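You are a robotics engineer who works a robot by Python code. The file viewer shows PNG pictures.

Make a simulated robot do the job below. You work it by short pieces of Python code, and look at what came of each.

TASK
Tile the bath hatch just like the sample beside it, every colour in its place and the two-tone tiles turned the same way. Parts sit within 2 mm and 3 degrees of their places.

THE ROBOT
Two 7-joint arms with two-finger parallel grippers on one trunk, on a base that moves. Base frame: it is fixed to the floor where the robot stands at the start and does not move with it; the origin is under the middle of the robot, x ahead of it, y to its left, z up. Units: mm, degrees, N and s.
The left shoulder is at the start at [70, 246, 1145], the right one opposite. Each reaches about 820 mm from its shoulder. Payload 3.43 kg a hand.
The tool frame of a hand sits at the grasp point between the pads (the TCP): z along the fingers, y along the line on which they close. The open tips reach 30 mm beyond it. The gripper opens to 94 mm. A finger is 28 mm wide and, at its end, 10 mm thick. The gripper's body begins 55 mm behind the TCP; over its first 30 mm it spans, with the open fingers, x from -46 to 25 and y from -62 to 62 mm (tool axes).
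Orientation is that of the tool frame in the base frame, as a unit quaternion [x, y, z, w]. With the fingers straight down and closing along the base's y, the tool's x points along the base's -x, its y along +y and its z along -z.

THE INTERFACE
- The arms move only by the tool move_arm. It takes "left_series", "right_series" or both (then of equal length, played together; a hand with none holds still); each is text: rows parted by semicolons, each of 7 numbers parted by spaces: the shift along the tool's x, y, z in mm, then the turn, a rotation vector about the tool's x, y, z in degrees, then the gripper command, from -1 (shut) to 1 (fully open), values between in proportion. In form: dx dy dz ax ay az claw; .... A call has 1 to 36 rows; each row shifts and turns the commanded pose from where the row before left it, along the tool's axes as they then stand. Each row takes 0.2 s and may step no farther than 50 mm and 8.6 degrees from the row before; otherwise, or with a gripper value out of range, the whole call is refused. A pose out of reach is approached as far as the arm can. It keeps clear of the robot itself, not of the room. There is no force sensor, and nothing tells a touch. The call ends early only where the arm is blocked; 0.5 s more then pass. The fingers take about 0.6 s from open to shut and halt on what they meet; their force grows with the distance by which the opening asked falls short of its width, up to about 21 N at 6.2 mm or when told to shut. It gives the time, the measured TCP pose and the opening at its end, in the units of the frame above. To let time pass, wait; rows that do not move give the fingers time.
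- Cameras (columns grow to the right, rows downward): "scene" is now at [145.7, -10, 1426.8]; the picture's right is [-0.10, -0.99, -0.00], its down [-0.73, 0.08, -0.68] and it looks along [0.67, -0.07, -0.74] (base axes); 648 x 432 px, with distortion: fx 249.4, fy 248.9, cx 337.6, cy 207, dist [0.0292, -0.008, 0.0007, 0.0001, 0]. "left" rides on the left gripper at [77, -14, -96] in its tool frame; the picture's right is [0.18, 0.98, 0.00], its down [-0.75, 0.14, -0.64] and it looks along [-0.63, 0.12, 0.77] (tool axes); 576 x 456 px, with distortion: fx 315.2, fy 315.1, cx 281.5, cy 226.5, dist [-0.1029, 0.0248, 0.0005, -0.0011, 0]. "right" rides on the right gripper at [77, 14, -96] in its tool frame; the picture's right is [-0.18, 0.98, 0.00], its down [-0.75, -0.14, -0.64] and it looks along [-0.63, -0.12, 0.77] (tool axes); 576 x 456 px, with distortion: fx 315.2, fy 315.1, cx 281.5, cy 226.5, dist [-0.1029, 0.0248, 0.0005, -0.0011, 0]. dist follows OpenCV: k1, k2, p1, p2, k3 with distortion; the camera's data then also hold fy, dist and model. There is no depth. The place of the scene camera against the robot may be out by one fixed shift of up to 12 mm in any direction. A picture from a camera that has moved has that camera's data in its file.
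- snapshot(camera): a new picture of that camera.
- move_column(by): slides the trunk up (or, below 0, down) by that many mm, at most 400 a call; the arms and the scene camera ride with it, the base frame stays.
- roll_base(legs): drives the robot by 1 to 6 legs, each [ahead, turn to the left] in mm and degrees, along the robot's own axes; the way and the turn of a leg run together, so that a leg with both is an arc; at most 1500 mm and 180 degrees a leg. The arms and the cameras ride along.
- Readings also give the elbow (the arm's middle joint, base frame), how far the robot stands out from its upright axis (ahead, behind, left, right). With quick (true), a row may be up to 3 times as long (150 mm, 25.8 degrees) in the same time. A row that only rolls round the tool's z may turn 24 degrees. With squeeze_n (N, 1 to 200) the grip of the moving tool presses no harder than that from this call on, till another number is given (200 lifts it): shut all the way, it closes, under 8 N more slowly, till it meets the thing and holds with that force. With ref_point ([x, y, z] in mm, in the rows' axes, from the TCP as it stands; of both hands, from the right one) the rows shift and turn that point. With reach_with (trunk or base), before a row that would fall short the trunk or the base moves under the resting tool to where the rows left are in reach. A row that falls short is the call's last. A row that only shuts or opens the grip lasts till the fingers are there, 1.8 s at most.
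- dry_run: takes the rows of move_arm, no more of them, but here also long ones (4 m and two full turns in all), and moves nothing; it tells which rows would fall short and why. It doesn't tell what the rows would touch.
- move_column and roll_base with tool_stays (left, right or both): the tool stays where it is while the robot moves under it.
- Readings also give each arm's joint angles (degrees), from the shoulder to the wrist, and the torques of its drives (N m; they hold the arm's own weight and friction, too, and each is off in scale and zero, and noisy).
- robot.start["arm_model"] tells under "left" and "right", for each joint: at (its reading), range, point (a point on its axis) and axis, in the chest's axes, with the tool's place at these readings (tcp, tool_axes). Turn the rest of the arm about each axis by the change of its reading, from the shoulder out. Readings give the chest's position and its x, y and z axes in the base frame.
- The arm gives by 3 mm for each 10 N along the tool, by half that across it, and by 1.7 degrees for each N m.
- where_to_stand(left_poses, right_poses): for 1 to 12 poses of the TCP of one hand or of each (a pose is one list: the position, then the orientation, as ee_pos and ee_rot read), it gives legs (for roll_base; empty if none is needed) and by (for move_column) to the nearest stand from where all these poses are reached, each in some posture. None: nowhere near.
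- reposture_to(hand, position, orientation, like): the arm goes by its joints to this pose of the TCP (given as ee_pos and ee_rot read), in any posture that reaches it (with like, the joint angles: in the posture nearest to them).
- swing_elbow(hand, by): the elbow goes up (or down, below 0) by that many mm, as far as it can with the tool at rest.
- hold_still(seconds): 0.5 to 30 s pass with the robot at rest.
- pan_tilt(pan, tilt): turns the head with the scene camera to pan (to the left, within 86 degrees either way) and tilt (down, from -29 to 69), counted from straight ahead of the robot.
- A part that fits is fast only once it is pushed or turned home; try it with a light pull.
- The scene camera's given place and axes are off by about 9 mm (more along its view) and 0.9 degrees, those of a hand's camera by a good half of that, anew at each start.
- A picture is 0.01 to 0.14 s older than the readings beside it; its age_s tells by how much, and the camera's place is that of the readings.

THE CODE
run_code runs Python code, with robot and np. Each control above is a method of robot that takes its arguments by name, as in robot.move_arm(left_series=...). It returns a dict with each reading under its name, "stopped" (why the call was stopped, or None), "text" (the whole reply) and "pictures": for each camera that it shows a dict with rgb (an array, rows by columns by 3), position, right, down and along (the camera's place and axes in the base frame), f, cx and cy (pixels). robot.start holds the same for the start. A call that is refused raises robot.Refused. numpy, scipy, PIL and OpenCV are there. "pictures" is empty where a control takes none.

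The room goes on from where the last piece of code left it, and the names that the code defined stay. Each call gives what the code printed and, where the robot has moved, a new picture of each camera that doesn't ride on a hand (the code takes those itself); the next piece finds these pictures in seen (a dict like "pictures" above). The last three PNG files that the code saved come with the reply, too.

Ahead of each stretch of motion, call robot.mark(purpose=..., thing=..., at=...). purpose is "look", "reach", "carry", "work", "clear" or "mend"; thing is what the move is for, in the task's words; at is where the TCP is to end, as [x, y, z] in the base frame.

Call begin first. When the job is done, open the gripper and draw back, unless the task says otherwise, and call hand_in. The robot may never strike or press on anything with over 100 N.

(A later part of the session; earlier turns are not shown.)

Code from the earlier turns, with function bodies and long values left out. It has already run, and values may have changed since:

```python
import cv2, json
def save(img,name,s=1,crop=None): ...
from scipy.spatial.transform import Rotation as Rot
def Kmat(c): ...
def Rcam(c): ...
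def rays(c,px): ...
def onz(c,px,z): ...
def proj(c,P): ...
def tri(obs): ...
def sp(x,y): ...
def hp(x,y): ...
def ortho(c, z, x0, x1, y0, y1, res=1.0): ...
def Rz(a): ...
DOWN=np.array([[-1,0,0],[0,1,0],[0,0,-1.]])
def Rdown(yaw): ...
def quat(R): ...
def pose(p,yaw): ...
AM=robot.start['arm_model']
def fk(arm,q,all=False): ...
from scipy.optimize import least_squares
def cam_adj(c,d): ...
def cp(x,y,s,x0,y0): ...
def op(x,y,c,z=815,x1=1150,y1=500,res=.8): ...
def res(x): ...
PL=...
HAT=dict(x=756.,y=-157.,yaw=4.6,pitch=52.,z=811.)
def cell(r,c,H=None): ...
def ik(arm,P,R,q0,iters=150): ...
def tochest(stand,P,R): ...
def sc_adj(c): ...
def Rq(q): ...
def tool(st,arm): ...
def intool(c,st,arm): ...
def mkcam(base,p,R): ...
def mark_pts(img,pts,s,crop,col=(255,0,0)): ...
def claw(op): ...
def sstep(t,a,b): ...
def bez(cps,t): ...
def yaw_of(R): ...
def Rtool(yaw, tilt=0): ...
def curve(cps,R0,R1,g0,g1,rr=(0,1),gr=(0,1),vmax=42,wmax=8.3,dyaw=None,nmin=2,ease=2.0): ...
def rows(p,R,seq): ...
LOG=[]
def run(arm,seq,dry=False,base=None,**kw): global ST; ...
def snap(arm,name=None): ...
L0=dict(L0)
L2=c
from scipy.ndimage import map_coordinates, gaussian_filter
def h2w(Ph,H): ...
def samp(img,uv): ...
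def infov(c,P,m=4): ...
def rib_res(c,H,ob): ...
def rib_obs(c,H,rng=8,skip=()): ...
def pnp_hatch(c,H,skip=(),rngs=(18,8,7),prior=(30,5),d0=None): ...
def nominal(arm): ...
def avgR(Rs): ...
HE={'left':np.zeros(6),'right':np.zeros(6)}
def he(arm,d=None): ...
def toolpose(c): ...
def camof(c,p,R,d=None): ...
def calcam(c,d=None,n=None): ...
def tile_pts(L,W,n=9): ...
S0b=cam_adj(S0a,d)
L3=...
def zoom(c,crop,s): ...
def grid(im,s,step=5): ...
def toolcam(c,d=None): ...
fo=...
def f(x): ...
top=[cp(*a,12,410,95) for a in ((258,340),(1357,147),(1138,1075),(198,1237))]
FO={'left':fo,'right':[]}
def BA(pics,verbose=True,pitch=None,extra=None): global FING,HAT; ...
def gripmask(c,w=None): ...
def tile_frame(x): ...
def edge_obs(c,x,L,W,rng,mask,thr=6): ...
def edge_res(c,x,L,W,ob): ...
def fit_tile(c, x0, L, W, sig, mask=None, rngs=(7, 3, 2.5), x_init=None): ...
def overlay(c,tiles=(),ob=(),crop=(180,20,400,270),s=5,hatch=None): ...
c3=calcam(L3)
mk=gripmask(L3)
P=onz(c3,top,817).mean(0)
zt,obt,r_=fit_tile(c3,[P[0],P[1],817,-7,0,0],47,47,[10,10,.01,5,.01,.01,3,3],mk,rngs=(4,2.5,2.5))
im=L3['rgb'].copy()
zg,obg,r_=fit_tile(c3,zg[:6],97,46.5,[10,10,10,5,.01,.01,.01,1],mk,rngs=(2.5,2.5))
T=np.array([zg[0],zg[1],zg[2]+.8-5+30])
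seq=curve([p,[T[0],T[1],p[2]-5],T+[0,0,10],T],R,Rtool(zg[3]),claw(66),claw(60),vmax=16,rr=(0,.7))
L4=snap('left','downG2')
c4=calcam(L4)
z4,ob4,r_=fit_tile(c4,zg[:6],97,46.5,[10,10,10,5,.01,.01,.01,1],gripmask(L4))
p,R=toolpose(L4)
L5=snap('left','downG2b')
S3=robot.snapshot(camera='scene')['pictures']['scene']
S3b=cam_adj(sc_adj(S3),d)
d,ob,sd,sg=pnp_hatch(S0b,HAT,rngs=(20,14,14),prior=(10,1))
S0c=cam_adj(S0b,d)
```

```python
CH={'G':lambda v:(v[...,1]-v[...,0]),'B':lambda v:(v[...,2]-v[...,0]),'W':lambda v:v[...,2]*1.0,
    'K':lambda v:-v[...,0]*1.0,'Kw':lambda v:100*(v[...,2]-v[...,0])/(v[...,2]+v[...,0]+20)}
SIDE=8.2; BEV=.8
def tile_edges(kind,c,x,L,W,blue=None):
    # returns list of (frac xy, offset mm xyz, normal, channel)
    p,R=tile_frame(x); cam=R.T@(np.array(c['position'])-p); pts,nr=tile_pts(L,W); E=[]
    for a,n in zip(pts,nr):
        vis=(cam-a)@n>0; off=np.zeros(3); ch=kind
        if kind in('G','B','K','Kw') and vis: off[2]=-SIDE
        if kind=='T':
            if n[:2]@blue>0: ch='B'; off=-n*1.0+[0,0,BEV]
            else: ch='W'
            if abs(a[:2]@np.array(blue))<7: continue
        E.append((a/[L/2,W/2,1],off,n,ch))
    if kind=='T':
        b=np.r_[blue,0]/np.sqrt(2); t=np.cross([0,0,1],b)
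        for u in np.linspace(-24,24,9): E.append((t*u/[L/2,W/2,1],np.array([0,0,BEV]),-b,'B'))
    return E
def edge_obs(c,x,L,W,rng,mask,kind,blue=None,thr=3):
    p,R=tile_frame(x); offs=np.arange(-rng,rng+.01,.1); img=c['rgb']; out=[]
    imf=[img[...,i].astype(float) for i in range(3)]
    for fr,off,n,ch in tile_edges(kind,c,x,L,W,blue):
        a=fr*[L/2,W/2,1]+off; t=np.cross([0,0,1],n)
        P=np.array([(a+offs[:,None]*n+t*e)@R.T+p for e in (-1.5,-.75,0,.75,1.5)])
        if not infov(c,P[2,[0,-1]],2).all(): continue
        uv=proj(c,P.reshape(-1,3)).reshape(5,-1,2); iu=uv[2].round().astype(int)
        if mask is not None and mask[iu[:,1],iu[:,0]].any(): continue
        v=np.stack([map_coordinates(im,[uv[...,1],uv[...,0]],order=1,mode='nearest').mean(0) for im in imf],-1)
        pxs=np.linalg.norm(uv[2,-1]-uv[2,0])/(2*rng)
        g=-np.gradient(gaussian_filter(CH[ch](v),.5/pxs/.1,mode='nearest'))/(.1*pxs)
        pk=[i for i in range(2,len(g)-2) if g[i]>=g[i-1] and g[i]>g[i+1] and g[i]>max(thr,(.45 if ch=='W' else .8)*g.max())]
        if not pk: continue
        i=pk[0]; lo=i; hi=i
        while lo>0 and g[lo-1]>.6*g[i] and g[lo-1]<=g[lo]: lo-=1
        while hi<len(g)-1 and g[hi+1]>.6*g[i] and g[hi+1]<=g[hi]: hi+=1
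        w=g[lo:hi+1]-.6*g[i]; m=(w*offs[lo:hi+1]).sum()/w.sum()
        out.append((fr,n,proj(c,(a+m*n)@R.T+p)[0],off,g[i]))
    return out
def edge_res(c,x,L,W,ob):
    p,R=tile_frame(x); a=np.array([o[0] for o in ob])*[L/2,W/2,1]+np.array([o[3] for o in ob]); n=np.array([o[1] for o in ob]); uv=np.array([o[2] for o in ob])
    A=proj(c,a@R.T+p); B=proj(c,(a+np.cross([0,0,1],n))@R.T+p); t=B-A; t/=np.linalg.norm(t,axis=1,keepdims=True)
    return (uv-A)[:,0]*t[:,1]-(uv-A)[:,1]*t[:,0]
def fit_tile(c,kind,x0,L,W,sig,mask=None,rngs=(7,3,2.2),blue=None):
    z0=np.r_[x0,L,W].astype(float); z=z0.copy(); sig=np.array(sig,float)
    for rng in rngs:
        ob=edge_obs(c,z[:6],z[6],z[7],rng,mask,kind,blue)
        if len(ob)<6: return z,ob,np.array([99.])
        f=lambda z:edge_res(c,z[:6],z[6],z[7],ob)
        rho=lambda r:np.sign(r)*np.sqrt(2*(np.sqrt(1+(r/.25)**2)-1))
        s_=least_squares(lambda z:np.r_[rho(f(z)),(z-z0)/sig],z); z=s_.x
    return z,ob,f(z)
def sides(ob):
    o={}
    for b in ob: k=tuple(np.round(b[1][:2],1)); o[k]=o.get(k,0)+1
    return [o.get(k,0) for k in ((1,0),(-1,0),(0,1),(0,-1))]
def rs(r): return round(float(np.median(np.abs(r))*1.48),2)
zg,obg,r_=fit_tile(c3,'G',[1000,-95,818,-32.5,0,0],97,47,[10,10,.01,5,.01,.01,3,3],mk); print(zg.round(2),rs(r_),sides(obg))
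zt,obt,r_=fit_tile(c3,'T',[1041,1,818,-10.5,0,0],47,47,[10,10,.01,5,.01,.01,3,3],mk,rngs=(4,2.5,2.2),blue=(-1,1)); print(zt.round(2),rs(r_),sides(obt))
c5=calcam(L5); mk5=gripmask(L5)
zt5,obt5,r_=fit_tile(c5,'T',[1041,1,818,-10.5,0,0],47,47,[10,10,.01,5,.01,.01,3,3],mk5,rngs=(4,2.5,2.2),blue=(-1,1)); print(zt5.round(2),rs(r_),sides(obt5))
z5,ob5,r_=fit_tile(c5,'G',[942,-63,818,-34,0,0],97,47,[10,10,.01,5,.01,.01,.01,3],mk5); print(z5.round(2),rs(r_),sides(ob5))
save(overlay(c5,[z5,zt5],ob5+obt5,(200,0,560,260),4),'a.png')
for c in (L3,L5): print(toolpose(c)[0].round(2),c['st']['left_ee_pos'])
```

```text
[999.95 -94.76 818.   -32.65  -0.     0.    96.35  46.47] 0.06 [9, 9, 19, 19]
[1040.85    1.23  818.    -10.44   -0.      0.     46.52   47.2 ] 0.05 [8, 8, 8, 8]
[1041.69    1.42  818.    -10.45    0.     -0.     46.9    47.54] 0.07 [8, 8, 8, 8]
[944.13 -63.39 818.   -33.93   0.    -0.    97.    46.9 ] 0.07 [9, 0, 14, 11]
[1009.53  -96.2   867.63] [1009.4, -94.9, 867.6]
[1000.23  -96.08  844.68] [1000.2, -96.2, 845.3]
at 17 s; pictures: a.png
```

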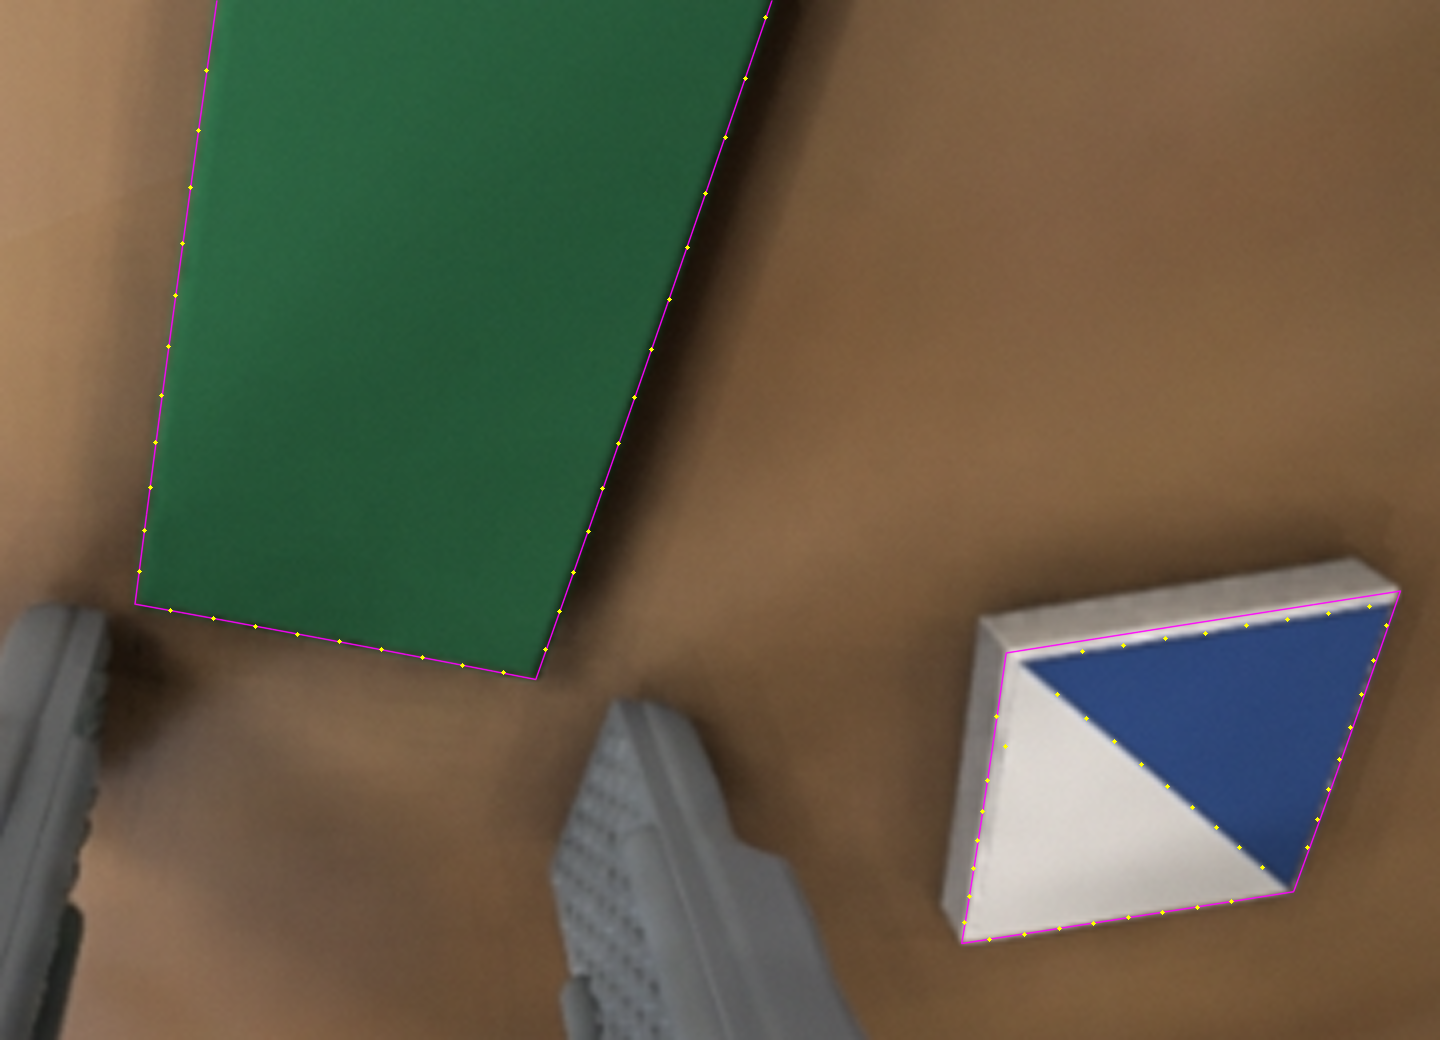

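```python
z5,ob5,r_=fit_tile(c5,'G',z5[:6],96.55,46.55,[10,10,10,5,.01,.01,.01,.01],mk5,rngs=(2.2,)); print(z5.round(2))
p,R=toolpose(L5); T=np.array([z5[0],z5[1],z5[2]+BEV-5+30])
robot.mark(purpose='mend',thing='far green tile, which has shifted',at=T.tolist())
seq=curve([p,p+[-8,0,14],T+[0,0,14],T],R,Rtool(z5[3]),claw(60),claw(60),vmax=26,rr=(0,.7))
run('left',seq,base=(p,R))
def hand_fit(c,kind,x0,L,W,sig=(10,10,10,5,.3,.3,.01,.01),blue=None,rngs=(7,3,2.2)):
    # tile in a frame riding with the tool: origin TCP, x ahead (tool -x), y tool y, z up (tool -z)
    t,Rc=he(c['arm']); ch=mkcam(c,DOWN@t,DOWN@Rc)
    z,ob,r_=fit_tile(ch,kind,x0,L,W,sig,gripmask(c),rngs,blue)
    return z,ob,r_,ch
L6=snap('left','downG2c')
z6,ob6,r_,ch=hand_fit(L6,'G',[0,0,-25.8,0,0,0],96.55,46.55); print(z6.round(2),rs(r_),sides(ob6))
if np.abs(z6[:2]).max()<3 and abs(z6[2]+25.8)<1.2 and min(sides(ob6))>3:
    robot.mark(purpose='reach',thing='far green tile',at=T.tolist())
    ST=robot.move_arm(left_series='0 0 0 0 0 0 %.3f'%claw(36)); print(ST['left_opening'],ST['clock'],ST['left_ee_pos'])
    L7=snap('left','gripG2')
    z7,ob7,r_,ch=hand_fit(L7,'G',z6[:6],96.55,46.55); print(z7.round(2),rs(r_),sides(ob7))
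    save(overlay(ch,[z7],ob7,(190,60,390,270),6),'a.png')
```

```text
[943.84 -63.33 818.97 -33.93   0.    -0.    96.55  46.55]
left 5 rows; at [942.6 -63.2 844.3] err [-1.2  0.1 -0.5] [-0.11  0.03  0.22] open 60.5 stopped None q [129.1, 135.1, 73.1, 100.9, -64.1, -135.1, 49.1] t 18.2
[ 9.400e-01 -3.400e-01 -2.644e+01 -7.000e-02 -2.500e-01 -2.300e-01
  9.655e+01  4.655e+01] 0.13 [9, 9, 19, 19]
45.6 18.7 [942.6, -63.2, 844.2]
[  1.14   0.15 -25.91  -0.13  -0.22  -0.23  96.55  46.55] 0.05 [8, 9, 9, 6]
at 19 s; pictures: scene, a.png
```

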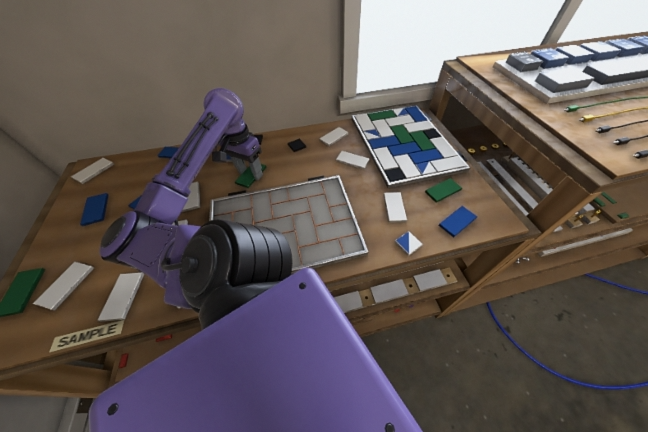

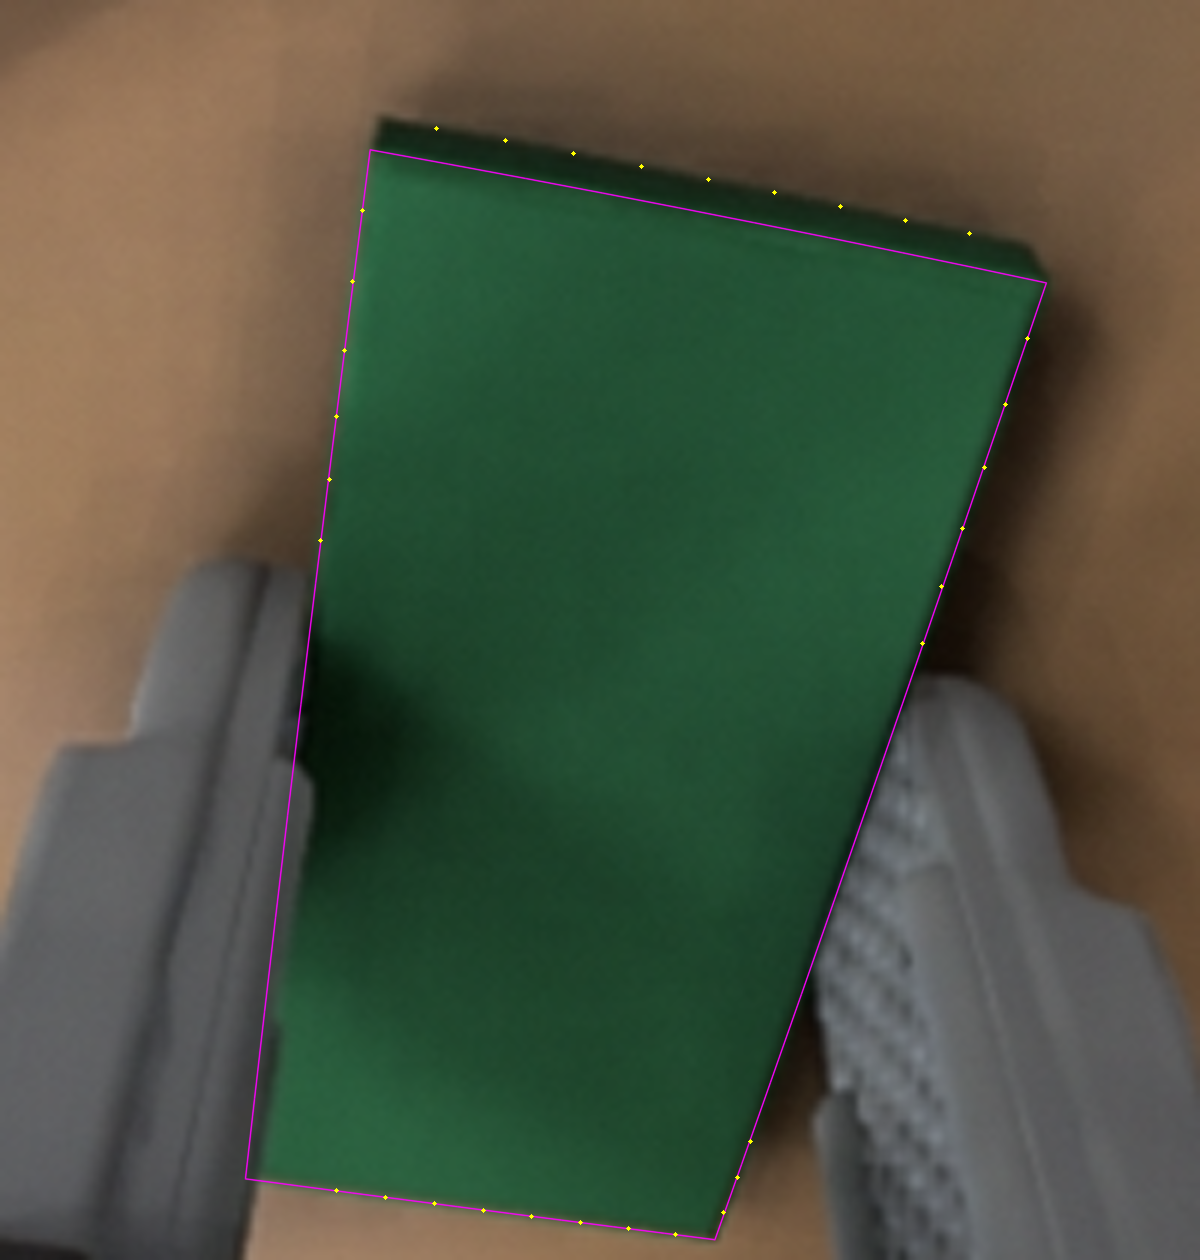

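```python
np.set_printoptions(suppress=True,linewidth=160)
print(ST['left_elbow'],ST['left_joint angles'])
def place_pose(k,zh,tyaw,dz,tilt=0,H=None):
    # tool pose that puts the held tile (zh: pose in hand frame) over place k with its yaw tyaw (hatch-relative), reference plane dz above the rib plane
    H=H or HAT; r_,c_=PL[k][:2]; Pt=np.r_[cell(r_,c_,H),H['z']+dz]
    ph,Rh=tile_frame(zh[:6]); Rw=Rz(H['yaw']+tyaw)@Rh.T
    return Pt-Rw@ph,Rw@DOWN
T,RT=place_pose('r1c34',z7,-90,22); print(T)
p,R=tool(ST,'left')
seq=curve([p,p+[0,0,70],T+[0,0,55],T],R,RT,claw(36),claw(36),rr=(.12,.92))
print(len(seq),run('left',seq,dry=True))
def stand():
    c=ST['chest position']; return (c[0],c[1],ST['robot x, y, heading'][2],c[2])
def predict(arm,seq):
    q=np.array(ST[arm+'_joint angles']); sd=stand(); o=[]
    for P,R,g in seq:
        q,e=ik(arm,*tochest(sd,P,R),q); el=Rz(sd[2])@fk(arm,q,True)[2][3]+[sd[0],sd[1],sd[3]]; o.append((q.round(),round(e,1),el.round()))
    return o
for o in predict('left',seq): print(*o)
```

```text
[654.0, 91.4, 952.7] [129.0, 135.1, 73.1, 100.9, -64.1, -135.0, 49.1]
[ 785.54755216 -171.01276704  870.73337484]
10 every row is in reach
[ 128.  134.   74.  102.  -62. -136.   51.] 0.3 [657.  93. 959.]
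[ 123.  134.   78.  106.  -56. -138.   56.] 0.0 [657. 101. 973.]
[ 120.  134.   80.  112.  -51. -141.   55.] 0.0 [652. 107. 981.]
[ 119.  135.   81.  117.  -47. -142.   53.] 0.0 [648. 110. 983.]
[ 119.  136.   81.  122.  -45. -143.   50.] 0.0 [645. 112. 983.]
[ 119.  136.   80.  126.  -44. -144.   47.] 0.0 [643. 112. 981.]
[ 120.  137.   79.  130.  -43. -145.   44.] 0.0 [642. 112. 977.]
[ 121.  137.   76.  134.  -43. -146.   40.] 0.0 [640. 110. 970.]
[ 124.  139.   71.  138.  -47. -145.   38.] 0.0 [634. 106. 957.]
[ 125.  140.   68.  138.  -50. -144.   37.] 0.0 [630. 104. 949.]
at 19 s; pictures: scene
```

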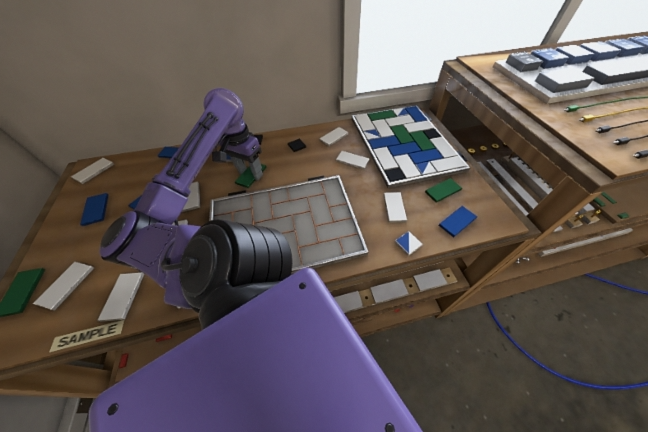

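```python
def swivel(arm,q):
    P,Rt,pts,axs=fk(arm,q,True); s0,e,w=pts[1],pts[3],pts[5]; a=(w-s0)/np.linalg.norm(w-s0)
    up=np.array([0,0,1.])-a*a[2]; up/=np.linalg.norm(up); v=e-s0; v-=a*(v@a)
    return np.degrees(np.arctan2(v@np.cross(up,a),v@up))
for a_,b_,r in LOG: print(np.round(swivel('left',r['left_joint angles'])),r['left_elbow'],r['left_joint angles'])
def selfmotion(arm,P,R,q0,sd):
    Pc,Rc=tochest(sd,P,R); q0,e=ik(arm,Pc,Rc,q0); lo,hi=np.array(AM[arm]['range']).T; out=[]
    if e>1: return None
    for sgn in (1,-1):
        q=q0.copy(); nprev=None
        for it in range(90):
            p,Rt,pts,axs=fk(arm,q,True); J=np.vstack([np.cross(axs,p-pts).T,200*axs.T]); n=np.linalg.svd(J)[2][-1]
            if nprev is None: n=n*np.sign(n[0])*sgn
            elif n@nprev<0: n=-n
            nprev=n; q=q+4*n
            for _ in range(2):
                p,Rt,pts,axs=fk(arm,q,True); J=np.vstack([np.cross(axs,p-pts).T,200*axs.T])
                q=q+np.degrees(np.linalg.pinv(J)@np.r_[Pc-p,200*Rot.from_matrix(Rc@Rt.T).as_rotvec()])
            if (q<lo).any() or (q>hi).any(): break
            out.append((swivel(arm,q),pts[3][2]+sd[3],q.copy()))
    return out
for zc in (1075,1115):
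  sd=stand()[:3]+(zc,)
  for nm,P,Rr in (('now',p,R),('r1c34',T-[0,0,14],RT),('r2c6',[750,-300,857],Rtool(4)),('r4c6',[650,-306,857],Rtool(4)),('T2',[1041,1,844],Rtool(-10)),('r0c3',[834,-143,857],Rtool(4))):
    o=selfmotion('left',P,Rr,ST['left_joint angles'],sd)
    if not o: print(nm,'none'); continue
    a=min(o,key=lambda v:v[1]); b=max(o,key=lambda v:v[1]); print(zc,nm,'low',round(a[0]),round(a[1]),a[2].round(),'high',round(b[0]),round(b[1]),b[2].round())
```

```text
114.0 [722.4, 48.0, 1004.0] [131.4, 116.9, 75.3, 135.8, -10.4, -165.0, 148.9]
117.0 [717.3, 49.0, 983.9] [135.1, 119.7, 67.4, 83.6, -64.2, -133.1, 47.0]
118.0 [706.1, 50.1, 965.1] [136.6, 123.4, 65.2, 86.7, -68.3, -130.4, 46.5]
119.0 [653.3, 88.1, 954.1] [129.1, 135.1, 73.1, 100.9, -64.1, -135.1, 49.1]
1075 now low 138 894 [ 149.  140.   70.  101.  -57. -164.   65.] high -1 1278 [-13. 142. 110. 101.  13. -45. -31.]
1075 r1c34 low 126 903 [ 136.  146.   62.  138.  -43. -162.   48.] high 35 1290 [ 22. 146. 119. 138. -49. -48. -14.]
1075 r2c6 low 127 901 [ 160.  130.   30.  134.  -42. -164.  164.] high 55 1219 [ 15. 123. 146. 134. -57. -68. 115.]
r4c6 none
1075 T2 low 155 922 [ 170.  128.   71.   68.  -89. -151.   54.] high -1 1205 [-17. 124. 109.  68.  18. -64.  -7.]
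1075 r0c3 low 128 903 [ 138.  144.   66.  128.  -44. -163.  128.] high 27 1299 [ 15. 147. 116. 128. -37. -44.  57.]
1115 now low 147 899 [ 159.  147.   67.  100.  -70. -163.   57.] high 0 1295 [-16. 136. 112. 100.  10. -39. -32.]
1115 r1c34 low 121 956 [ 130.  147.   57.  136.  -66. -139.   28.] high 20 1344 [  2. 147. 123. 136. -46. -28. -24.]
1115 r2c6 low 134 907 [ 161.  139.   26.  133.  -54. -163.  157.] high 56 1241 [  8. 118. 146. 133. -66. -63. 117.]
r4c6 none
1115 T2 low 152 952 [ 168.  130.   69.   66.  -97. -139.   45.] high 0 1222 [-19. 119. 112.  66.  16. -60.  -7.]
1115 r0c3 low 125 943 [ 135.  147.   61.  127.  -64. -144.  111.] high 12 1341 [ -4. 147. 119. 127. -23. -28.  39.]
at 19 s; pictures: none, as the robot has not moved
```

```python
robot.mark(purpose='carry',thing='green tile to its place in the hatch',at=(T-[0,0,14]).tolist())
run('left',seq); print(ST['left_elbow'])
L8=snap('left','hover r1c34')
z8,ob8,r_,ch=hand_fit(L8,'G',z7[:6],96.55,46.55,sig=(10,10,10,5,2,2,.01,.01),rngs=(4,2.2)); print(z8.round(2),rs(r_),sides(ob8))
c8=calcam(L8)
d,ob,sd,sg=pnp_hatch(c8,HAT,rngs=(9,7,7),prior=(3,.4)); print(d.round(2),len(ob),sd,sg.round(2))
save(overlay(ch,[z8],ob8+ob,(0,0,576,300),3),'a.png')
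```

```text
left 10 rows; at [ 785.5 -170.1  871.1] err [-0.   0.9  0.4] [-0.23  0.05 -0.01] open 45.6 stopped None q [118.0, 138.7, 72.2, 137.9, -53.0, -134.7, 30.9] t 21.3
[630.5, 113.2, 974.0]
[ -2.27  -0.51 -23.54  -0.48  -1.29  -0.69  96.55  46.55] 0.15 [8, 9, 9, 6]
[ 1.44  0.24  0.02  0.09 -0.1   0.  ] 63 0.1085562771859136 [0.17 0.12 0.15 0.06 0.05 0.03]
at 21 s; pictures: scene, a.png
```

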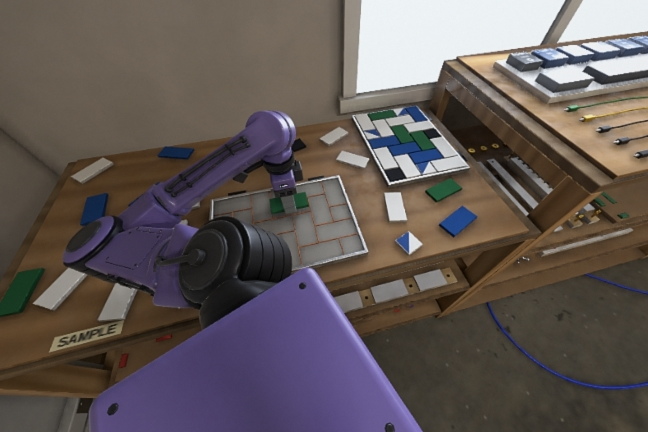

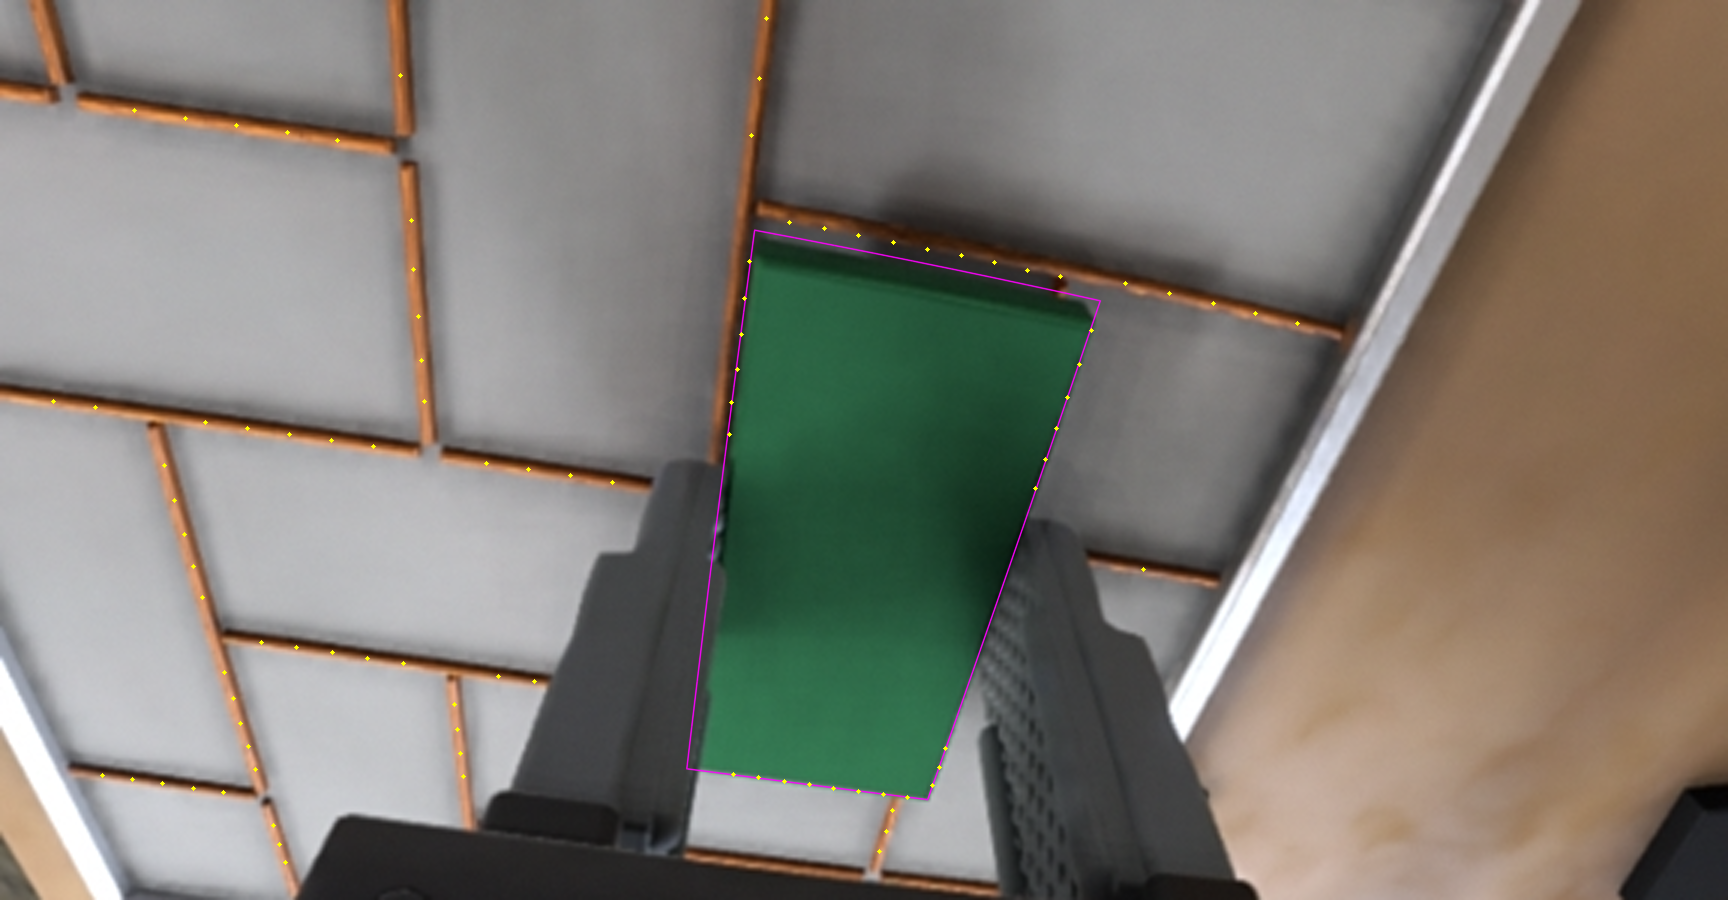

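```python
CH['G']=lambda v:np.clip(v[...,1]-v[...,0],0,None); CH['B']=lambda v:np.clip(v[...,2]-v[...,0],0,None)
z7,ob7,r_,ch=hand_fit(L7,'G',z7[:6],96.55,46.55,rngs=(2.2,2.2)); print(z7.round(2),rs(r_),sides(ob7))
z8,ob8,r_,ch=hand_fit(L8,'G',z7[:6],96.55,46.55,sig=(10,10,10,5,2,2,.01,.01),rngs=(2.2,2.2)); print(z8.round(2),rs(r_),sides(ob8))
z8,ob8,r_,ch=hand_fit(L8,'G',z7[:6],96.55,46.55,sig=(10,10,10,5,2,.3,.01,1),rngs=(2.2,2.2)); print(z8.round(2),rs(r_),sides(ob8))
save(overlay(ch,[z8],ob8,(225,50,385,280),6),'a.png')
save(np.hstack([zoom(L8,(0,10,60,60),14),zoom(L8,(110,125,170,175),14)]),'b.png')
save(np.hstack([zoom(L8,(420,80,480,130),14),zoom(L8,(0,225,60,275),14)]),'c.png')
```

```text
[  3.27   0.49 -27.41   0.2    0.88  -0.3   96.55  46.55] 0.18 [8, 9, 8, 5]
[  3.94   0.45 -26.99   0.49   1.7    0.02  96.55  46.55] 0.19 [9, 9, 8, 5]
[  3.68   0.42 -26.34   0.63   2.16  -0.15  96.55  46.22] 0.28 [9, 9, 8, 5]
at 21 s; pictures: a.png, b.png, c.png
```

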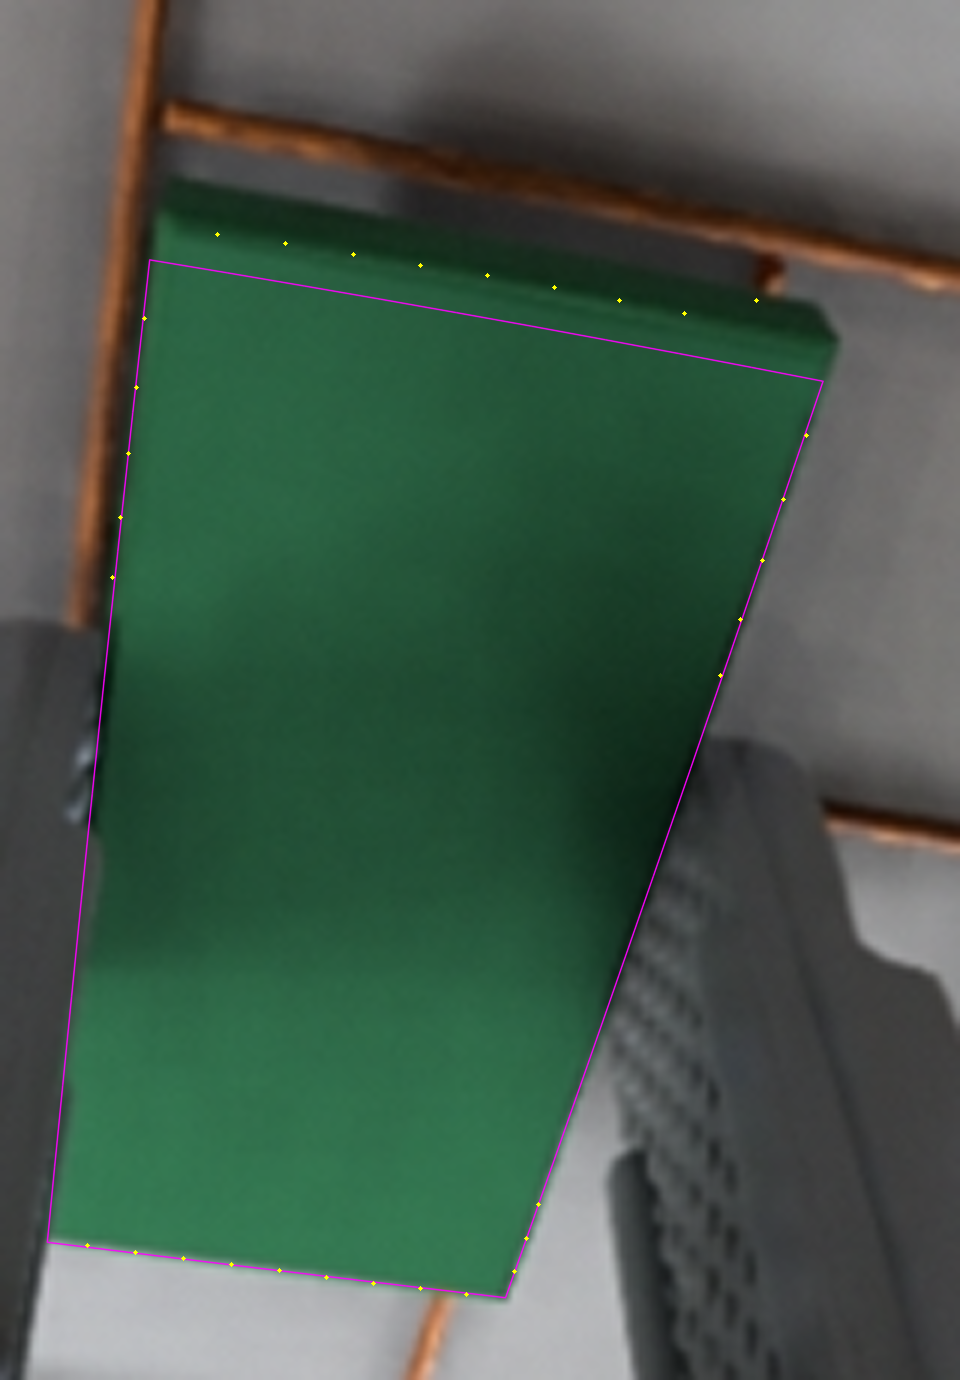

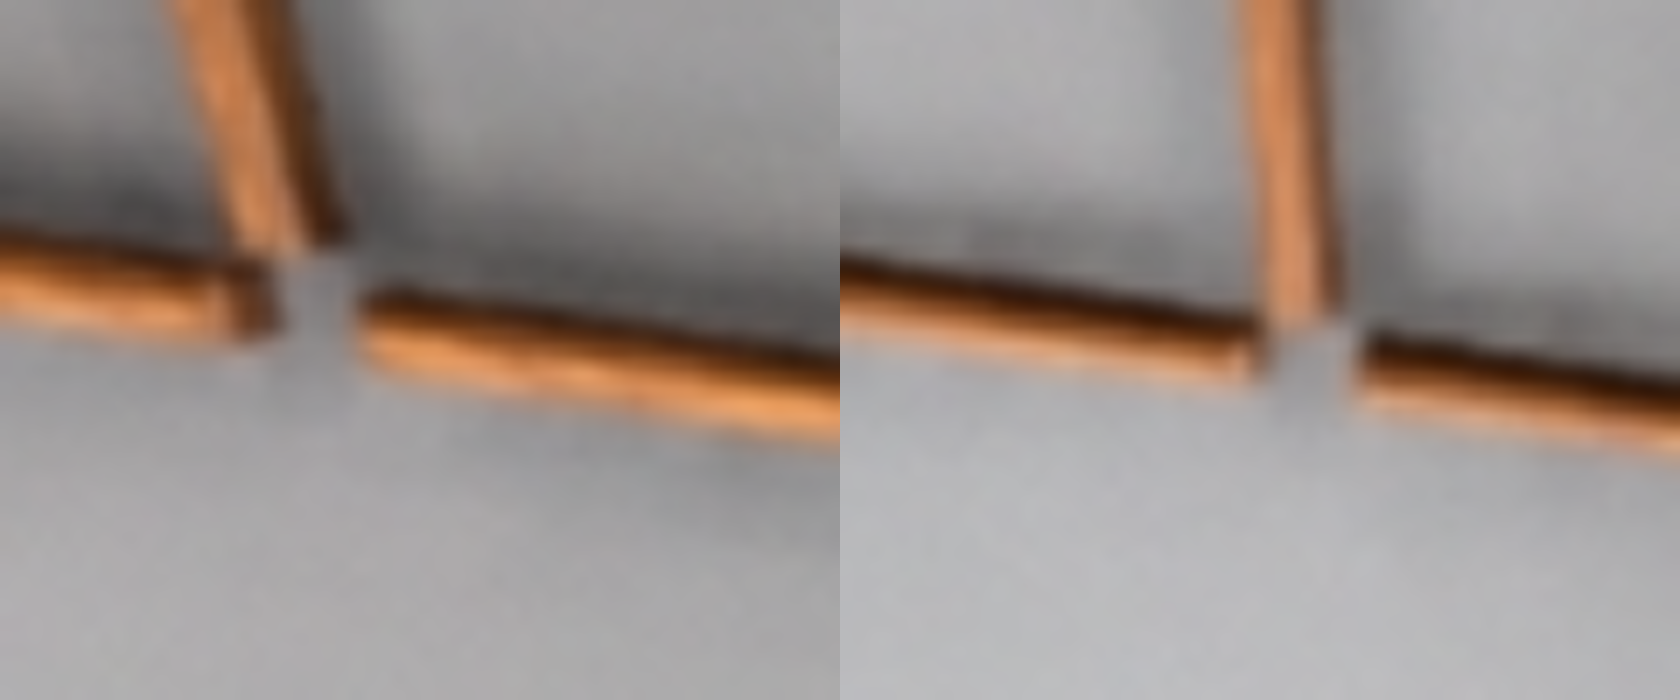

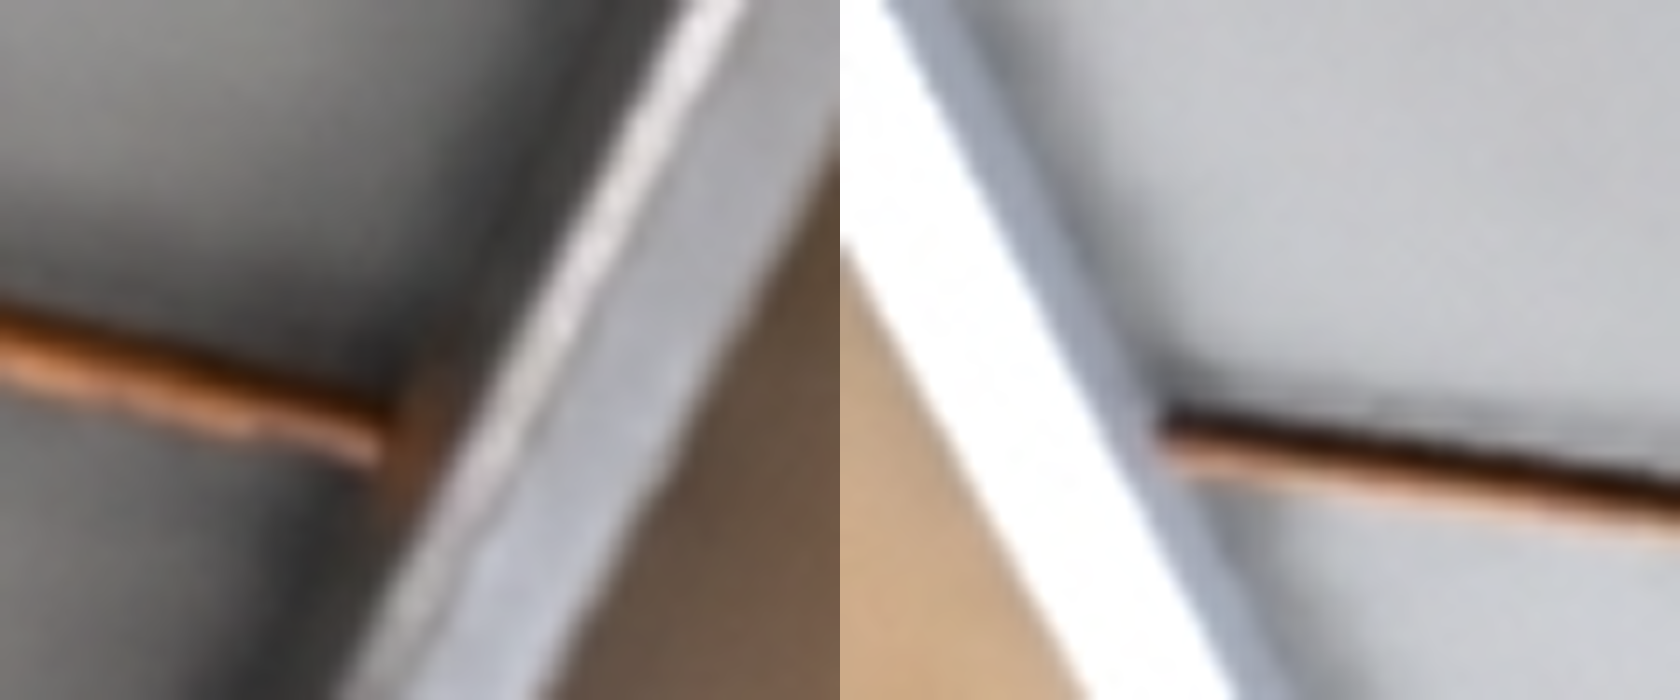

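```python
CH['G']=lambda v:v[...,1]-v[...,0]; CH['B']=lambda v:v[...,2]-v[...,0]
def tile_edges(kind,c,x,L,W,blue=None):
    p,R=tile_frame(x); cam=R.T@(np.array(c['position'])-p); pts,nr=tile_pts(L,W); E=[]
    for a,n in zip(pts,nr):
        vis=(cam-a)@n>0; off=np.zeros(3); ch=kind; fr=a/[L/2,W/2,1]; mode='sil'
        if kind in('G','B','K','Kw') and vis:
            off[2]=-SIDE
            if kind in 'GB' and (cam-a)@n/cam[2]*SIDE>1.2: E.append((fr,np.zeros(3),n,ch,'top'))
        if kind=='T':
            if n[:2]@blue>0: ch='B'; off=-n*1.0+[0,0,BEV]; mode='any'
            else: ch='W'
            if abs(a[:2]@np.array(blue))<7: continue
        E.append((fr,off,n,ch,mode))
    if kind=='T':
        b=np.r_[blue,0]/np.sqrt(2); t=np.cross([0,0,1],b)
        for u in np.linspace(-24,24,9): E.append((t*u/[L/2,W/2,1],np.array([0,0,BEV]),-b,'B','any'))
    return E
def edge_obs(c,x,L,W,rng,mask,kind,blue=None,thr=2.5):
    p,R=tile_frame(x); offs=np.arange(-rng,rng+.01,.1); img=c['rgb']; out=[]
    imf=[img[...,i].astype(float) for i in range(3)]
    for fr,off,n,ch,mode in tile_edges(kind,c,x,L,W,blue):
        a=fr*[L/2,W/2,1]+off; t=np.cross([0,0,1],n)
        P=np.array([(a+offs[:,None]*n+t*e)@R.T+p for e in (-1.5,-.75,0,.75,1.5)])
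        if not infov(c,P[2,[0,-1]],2).all(): continue
        uv=proj(c,P.reshape(-1,3)).reshape(5,-1,2); iu=uv[2].round().astype(int)
        if mask is not None and mask[iu[:,1],iu[:,0]].any(): continue
        v=np.stack([map_coordinates(im,[uv[...,1],uv[...,0]],order=1,mode='nearest').mean(0) for im in imf],-1)
        pxs=np.linalg.norm(uv[2,-1]-uv[2,0])/(2*rng); k=int(round(1/(pxs*.1)))
        val=gaussian_filter(CH[ch](v),.5*k,mode='nearest'); g=-np.gradient(val)*k
        pk=[i for i in range(2,len(g)-2) if g[i]>=g[i-1] and g[i]>g[i+1] and g[i]>thr]
        at=lambda i:val[int(np.clip(i,0,len(val)-1))]
        if ch in 'GB' and mode=='sil': pk=[i for i in pk if at(i-1.5*k)>9 and at(i+2*k)<9]
        elif mode=='top': pk=[i for i in pk if at(i+1.5*k)>12 and g[i]>5][-1:]
        elif ch=='W': pk=[i for i in pk if g[i]>.4*g.max()][:1]
        if not pk: continue
        i=max(pk,key=lambda i:g[i]); lo=i; hi=i
        while lo>0 and g[lo-1]>.6*g[i] and g[lo-1]<=g[lo]: lo-=1
        while hi<len(g)-1 and g[hi+1]>.6*g[i] and g[hi+1]<=g[hi]: hi+=1
        w=g[lo:hi+1]-.6*g[i]; m=(w*offs[lo:hi+1]).sum()/w.sum()
        out.append((fr,n,proj(c,(a+m*n)@R.T+p)[0],off,g[i]))
    return out
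for c in (L6,L7,L8):
    for sig in ((10,10,10,5,.3,.3,.01,.01),(10,10,10,5,.3,.3,.01,1),(10,10,10,5,3,.3,.01,1)):
        z8,ob8,r_,ch=hand_fit(c,'G',[1,0,-26,0,0,0],96.55,46.55,sig=sig,rngs=(3,2,2)); print(z8.round(2),rs(r_),sides(ob8))
    print([ (tuple(n),o,round(float(np.median([r for r,b in zip(r_,ob8) if tuple(b[1][:2])==n and b[3][2]==o] or [9])),2)) for n,o in (((1,0),0),((-1,0),0),((-1,0),-SIDE),((0,1),0),((0,-1),0))])
save(overlay(ch,[z8],ob8,(225,50,385,280),6),'a.png')
L8['ob']=ob; BA([L0,L2,L8])
```

```text
[  0.87  -0.33 -26.52  -0.09  -0.45  -0.17  96.55  46.55] 0.2 [9, 18, 19, 19]
[  0.8   -0.36 -26.34  -0.08  -0.34  -0.13  96.55  46.46] 0.21 [9, 18, 19, 19]
[  0.9   -0.33 -26.6   -0.1   -0.53  -0.15  96.55  46.56] 0.19 [9, 18, 19, 19]
[((1, 0), 0, -0.01), ((-1, 0), 0, -0.31), ((-1, 0), -8.2, 0.17), ((0, 1), 0, 0.04), ((0, -1), 0, -0.02)]
[  1.08   0.16 -25.96  -0.12  -0.34  -0.15  96.55  46.55] 0.13 [8, 18, 9, 6]
[  1.16   0.18 -26.16  -0.15  -0.47  -0.2   96.55  46.67] 0.14 [8, 18, 9, 6]
[  1.34   0.23 -26.63  -0.23  -0.84  -0.29  96.55  46.92] 0.11 [8, 18, 9, 6]
[((1, 0), 0, -0.01), ((-1, 0), 0, -0.14), ((-1, 0), -8.2, 0.08), ((0, 1), 0, 0.04), ((0, -1), 0, 0.0)]
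[  0.86  -0.15 -24.97   0.1    0.58  -0.05  96.55  46.55] 0.18 [8, 18, 8, 5]
[  0.74  -0.17 -24.65   0.18   0.79   0.01  96.55  46.33] 0.17 [6, 18, 8, 5]
[  0.21  -0.25 -23.34   0.45   1.76   0.18  96.55  45.62] 0.2 [9, 18, 8, 5]
[((1, 0), 0, 0.02), ((-1, 0), 0, -0.04), ((-1, 0), -8.2, -0.1), ((0, 1), 0, -0.0), ((0, -1), 0, 0.02)]
{'x': 733.43, 'y': -150.52, 'z': 823.58, 'yaw': 4.01, 'pitch': 50.04} [0.56 0.46 0.97 0.09 0.11]
HE [ 7.68 -3.11 -6.6  -0.03 -0.29  0.02  0.    0.   -0.    0.    0.    0.   13.62  0.55] +- [0.48 0.25 0.73 0.06 0.08 0.06 6.   6.   6.   0.35 0.35 0.35 0.1  0.23]
None [ 0.29  0.05 -0.01  0.08  0.02  0.06]
overhatch [-0.73 -0.1  -0.08 -0.12 -0.02  0.03]
hover r1c34 [ 0.44  0.05  0.09  0.03  0.03 -0.04]
at 21 s; pictures: a.png
```

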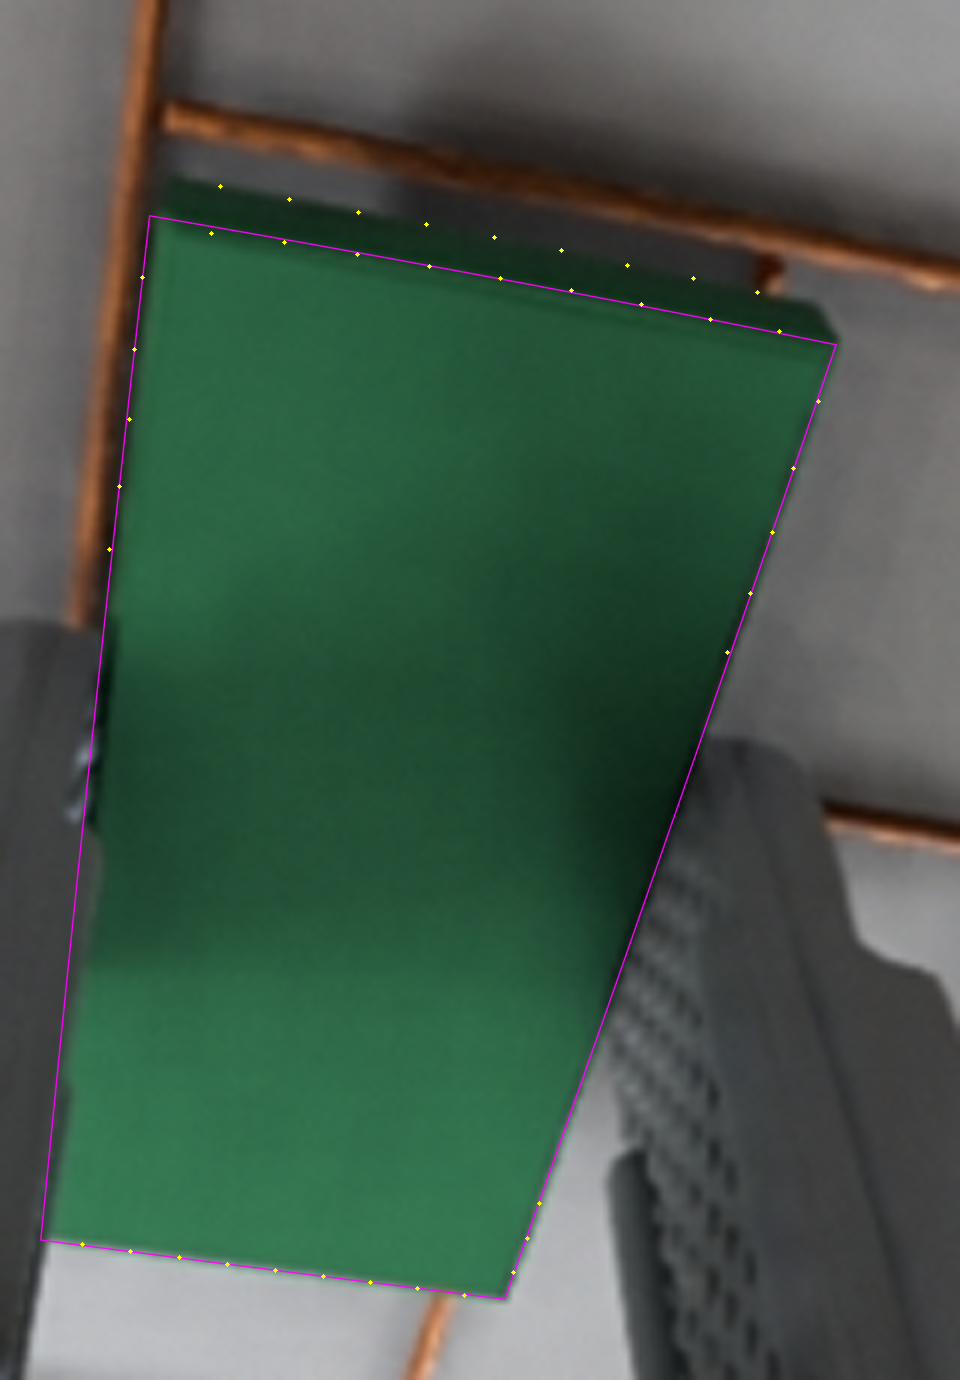

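```python
SIZE={'G':(96.6,46.6),'B':(96.6,46.6),'W':(97.,47.),'K':(46.8,46.8),'Kw':(46.8,46.8),'T':(46.9,46.9)}
PLACED={}
def tool_from_cam(c):
    t,Rc=he(c['arm']); R=Rcam(c)@Rc.T; return np.array(c['position'])-R@t,R
def cam_by_hatch(c,verbose=True):
    cc=calcam(c); cc['arm']=c['arm']
    d,ob,sd,sg=pnp_hatch(cc,HAT,rngs=(9,7,7),prior=(2,.15)); c['ob']=ob
    if verbose: print(' hatch fit',d.round(2),len(ob),round(sd,2),sg.round(2))
    return cam_adj(cc,d)
def tile_world(p,R,zh):
    ph,Rh=tile_frame(zh[:6]); Rw=R@DOWN; P=p+Rw@ph; Rt=Rw@Rh
    return P,Rt
def offset(k,P,Rt,tyaw):
    e=Rz(-HAT['yaw'])@(P-np.r_[cell(*PL[k][:2]),HAT['z']]); a=(np.degrees(np.arctan2(Rt[1,0],Rt[0,0]))-HAT['yaw']-tyaw+180)%360-180
    return np.r_[e,a].round(2)
zh,ob_,r_,ch=hand_fit(L8,'G',[1,0,-26,0,0,0],*SIZE['G'],sig=(10,10,10,5,.15,.15,.01,.01),rngs=(3,2,2)); print(zh.round(2))
cc=cam_by_hatch(L8); p,R=tool_from_cam(cc); print('offset',offset('r1c34',*tile_world(p,R,zh),-90))
zh0=zh.copy(); zh0[4:6]=0
T,RT=place_pose('r1c34',zh0,-90,SIDE+1.5)
seq=curve([p,[T[0],T[1],p[2]-4],T],R,RT,claw(36),claw(36),vmax=10,rr=(0,.7))
run('left',seq,base=(p,R))
L9=snap('left','low r1c34')
zh,ob_,r_,ch=hand_fit(L9,'G',zh0[:6],*SIZE['G'],sig=(10,10,10,5,.15,.15,.01,.01),rngs=(3,2,2)); print(zh.round(2),rs(r_),sides(ob_))
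cc=cam_by_hatch(L9); p,R=tool_from_cam(cc); print('offset',offset('r1c34',*tile_world(p,R,zh),-90))
save(overlay(ch,[zh],ob_+L9['ob'],(190,50,420,280),6),'a.png')
```

```text
[  0.71  -0.15 -24.84   0.06   0.36  -0.01  96.6   46.6 ]
 hatch fit [ 0.71 -0.04  0.06  0.06 -0.09 -0.01] 64 0.11 [0.16 0.11 0.15 0.05 0.04 0.03]
offset [ 1.48  1.39 22.6   0.1 ]
left 4 rows; at [ 784.8 -172.1  857.8] err [-0.4 -0.8 -0.3] [ 0.01 -0.16  0.18] open 45.6 stopped None q [119.4, 139.8, 69.0, 137.8, -56.8, -133.3, 29.4] t 22.4
[  0.7   -0.07 -24.88   0.06   0.24  -0.09  96.6   46.6 ] 0.16 [4, 11, 8, 6]
 hatch fit [ 1.09  0.41  0.2   0.01 -0.04  0.03] 61 0.11 [0.14 0.1  0.13 0.05 0.04 0.02]
offset [0.46 0.04 9.26 0.12]
at 22 s; pictures: scene, a.png
```

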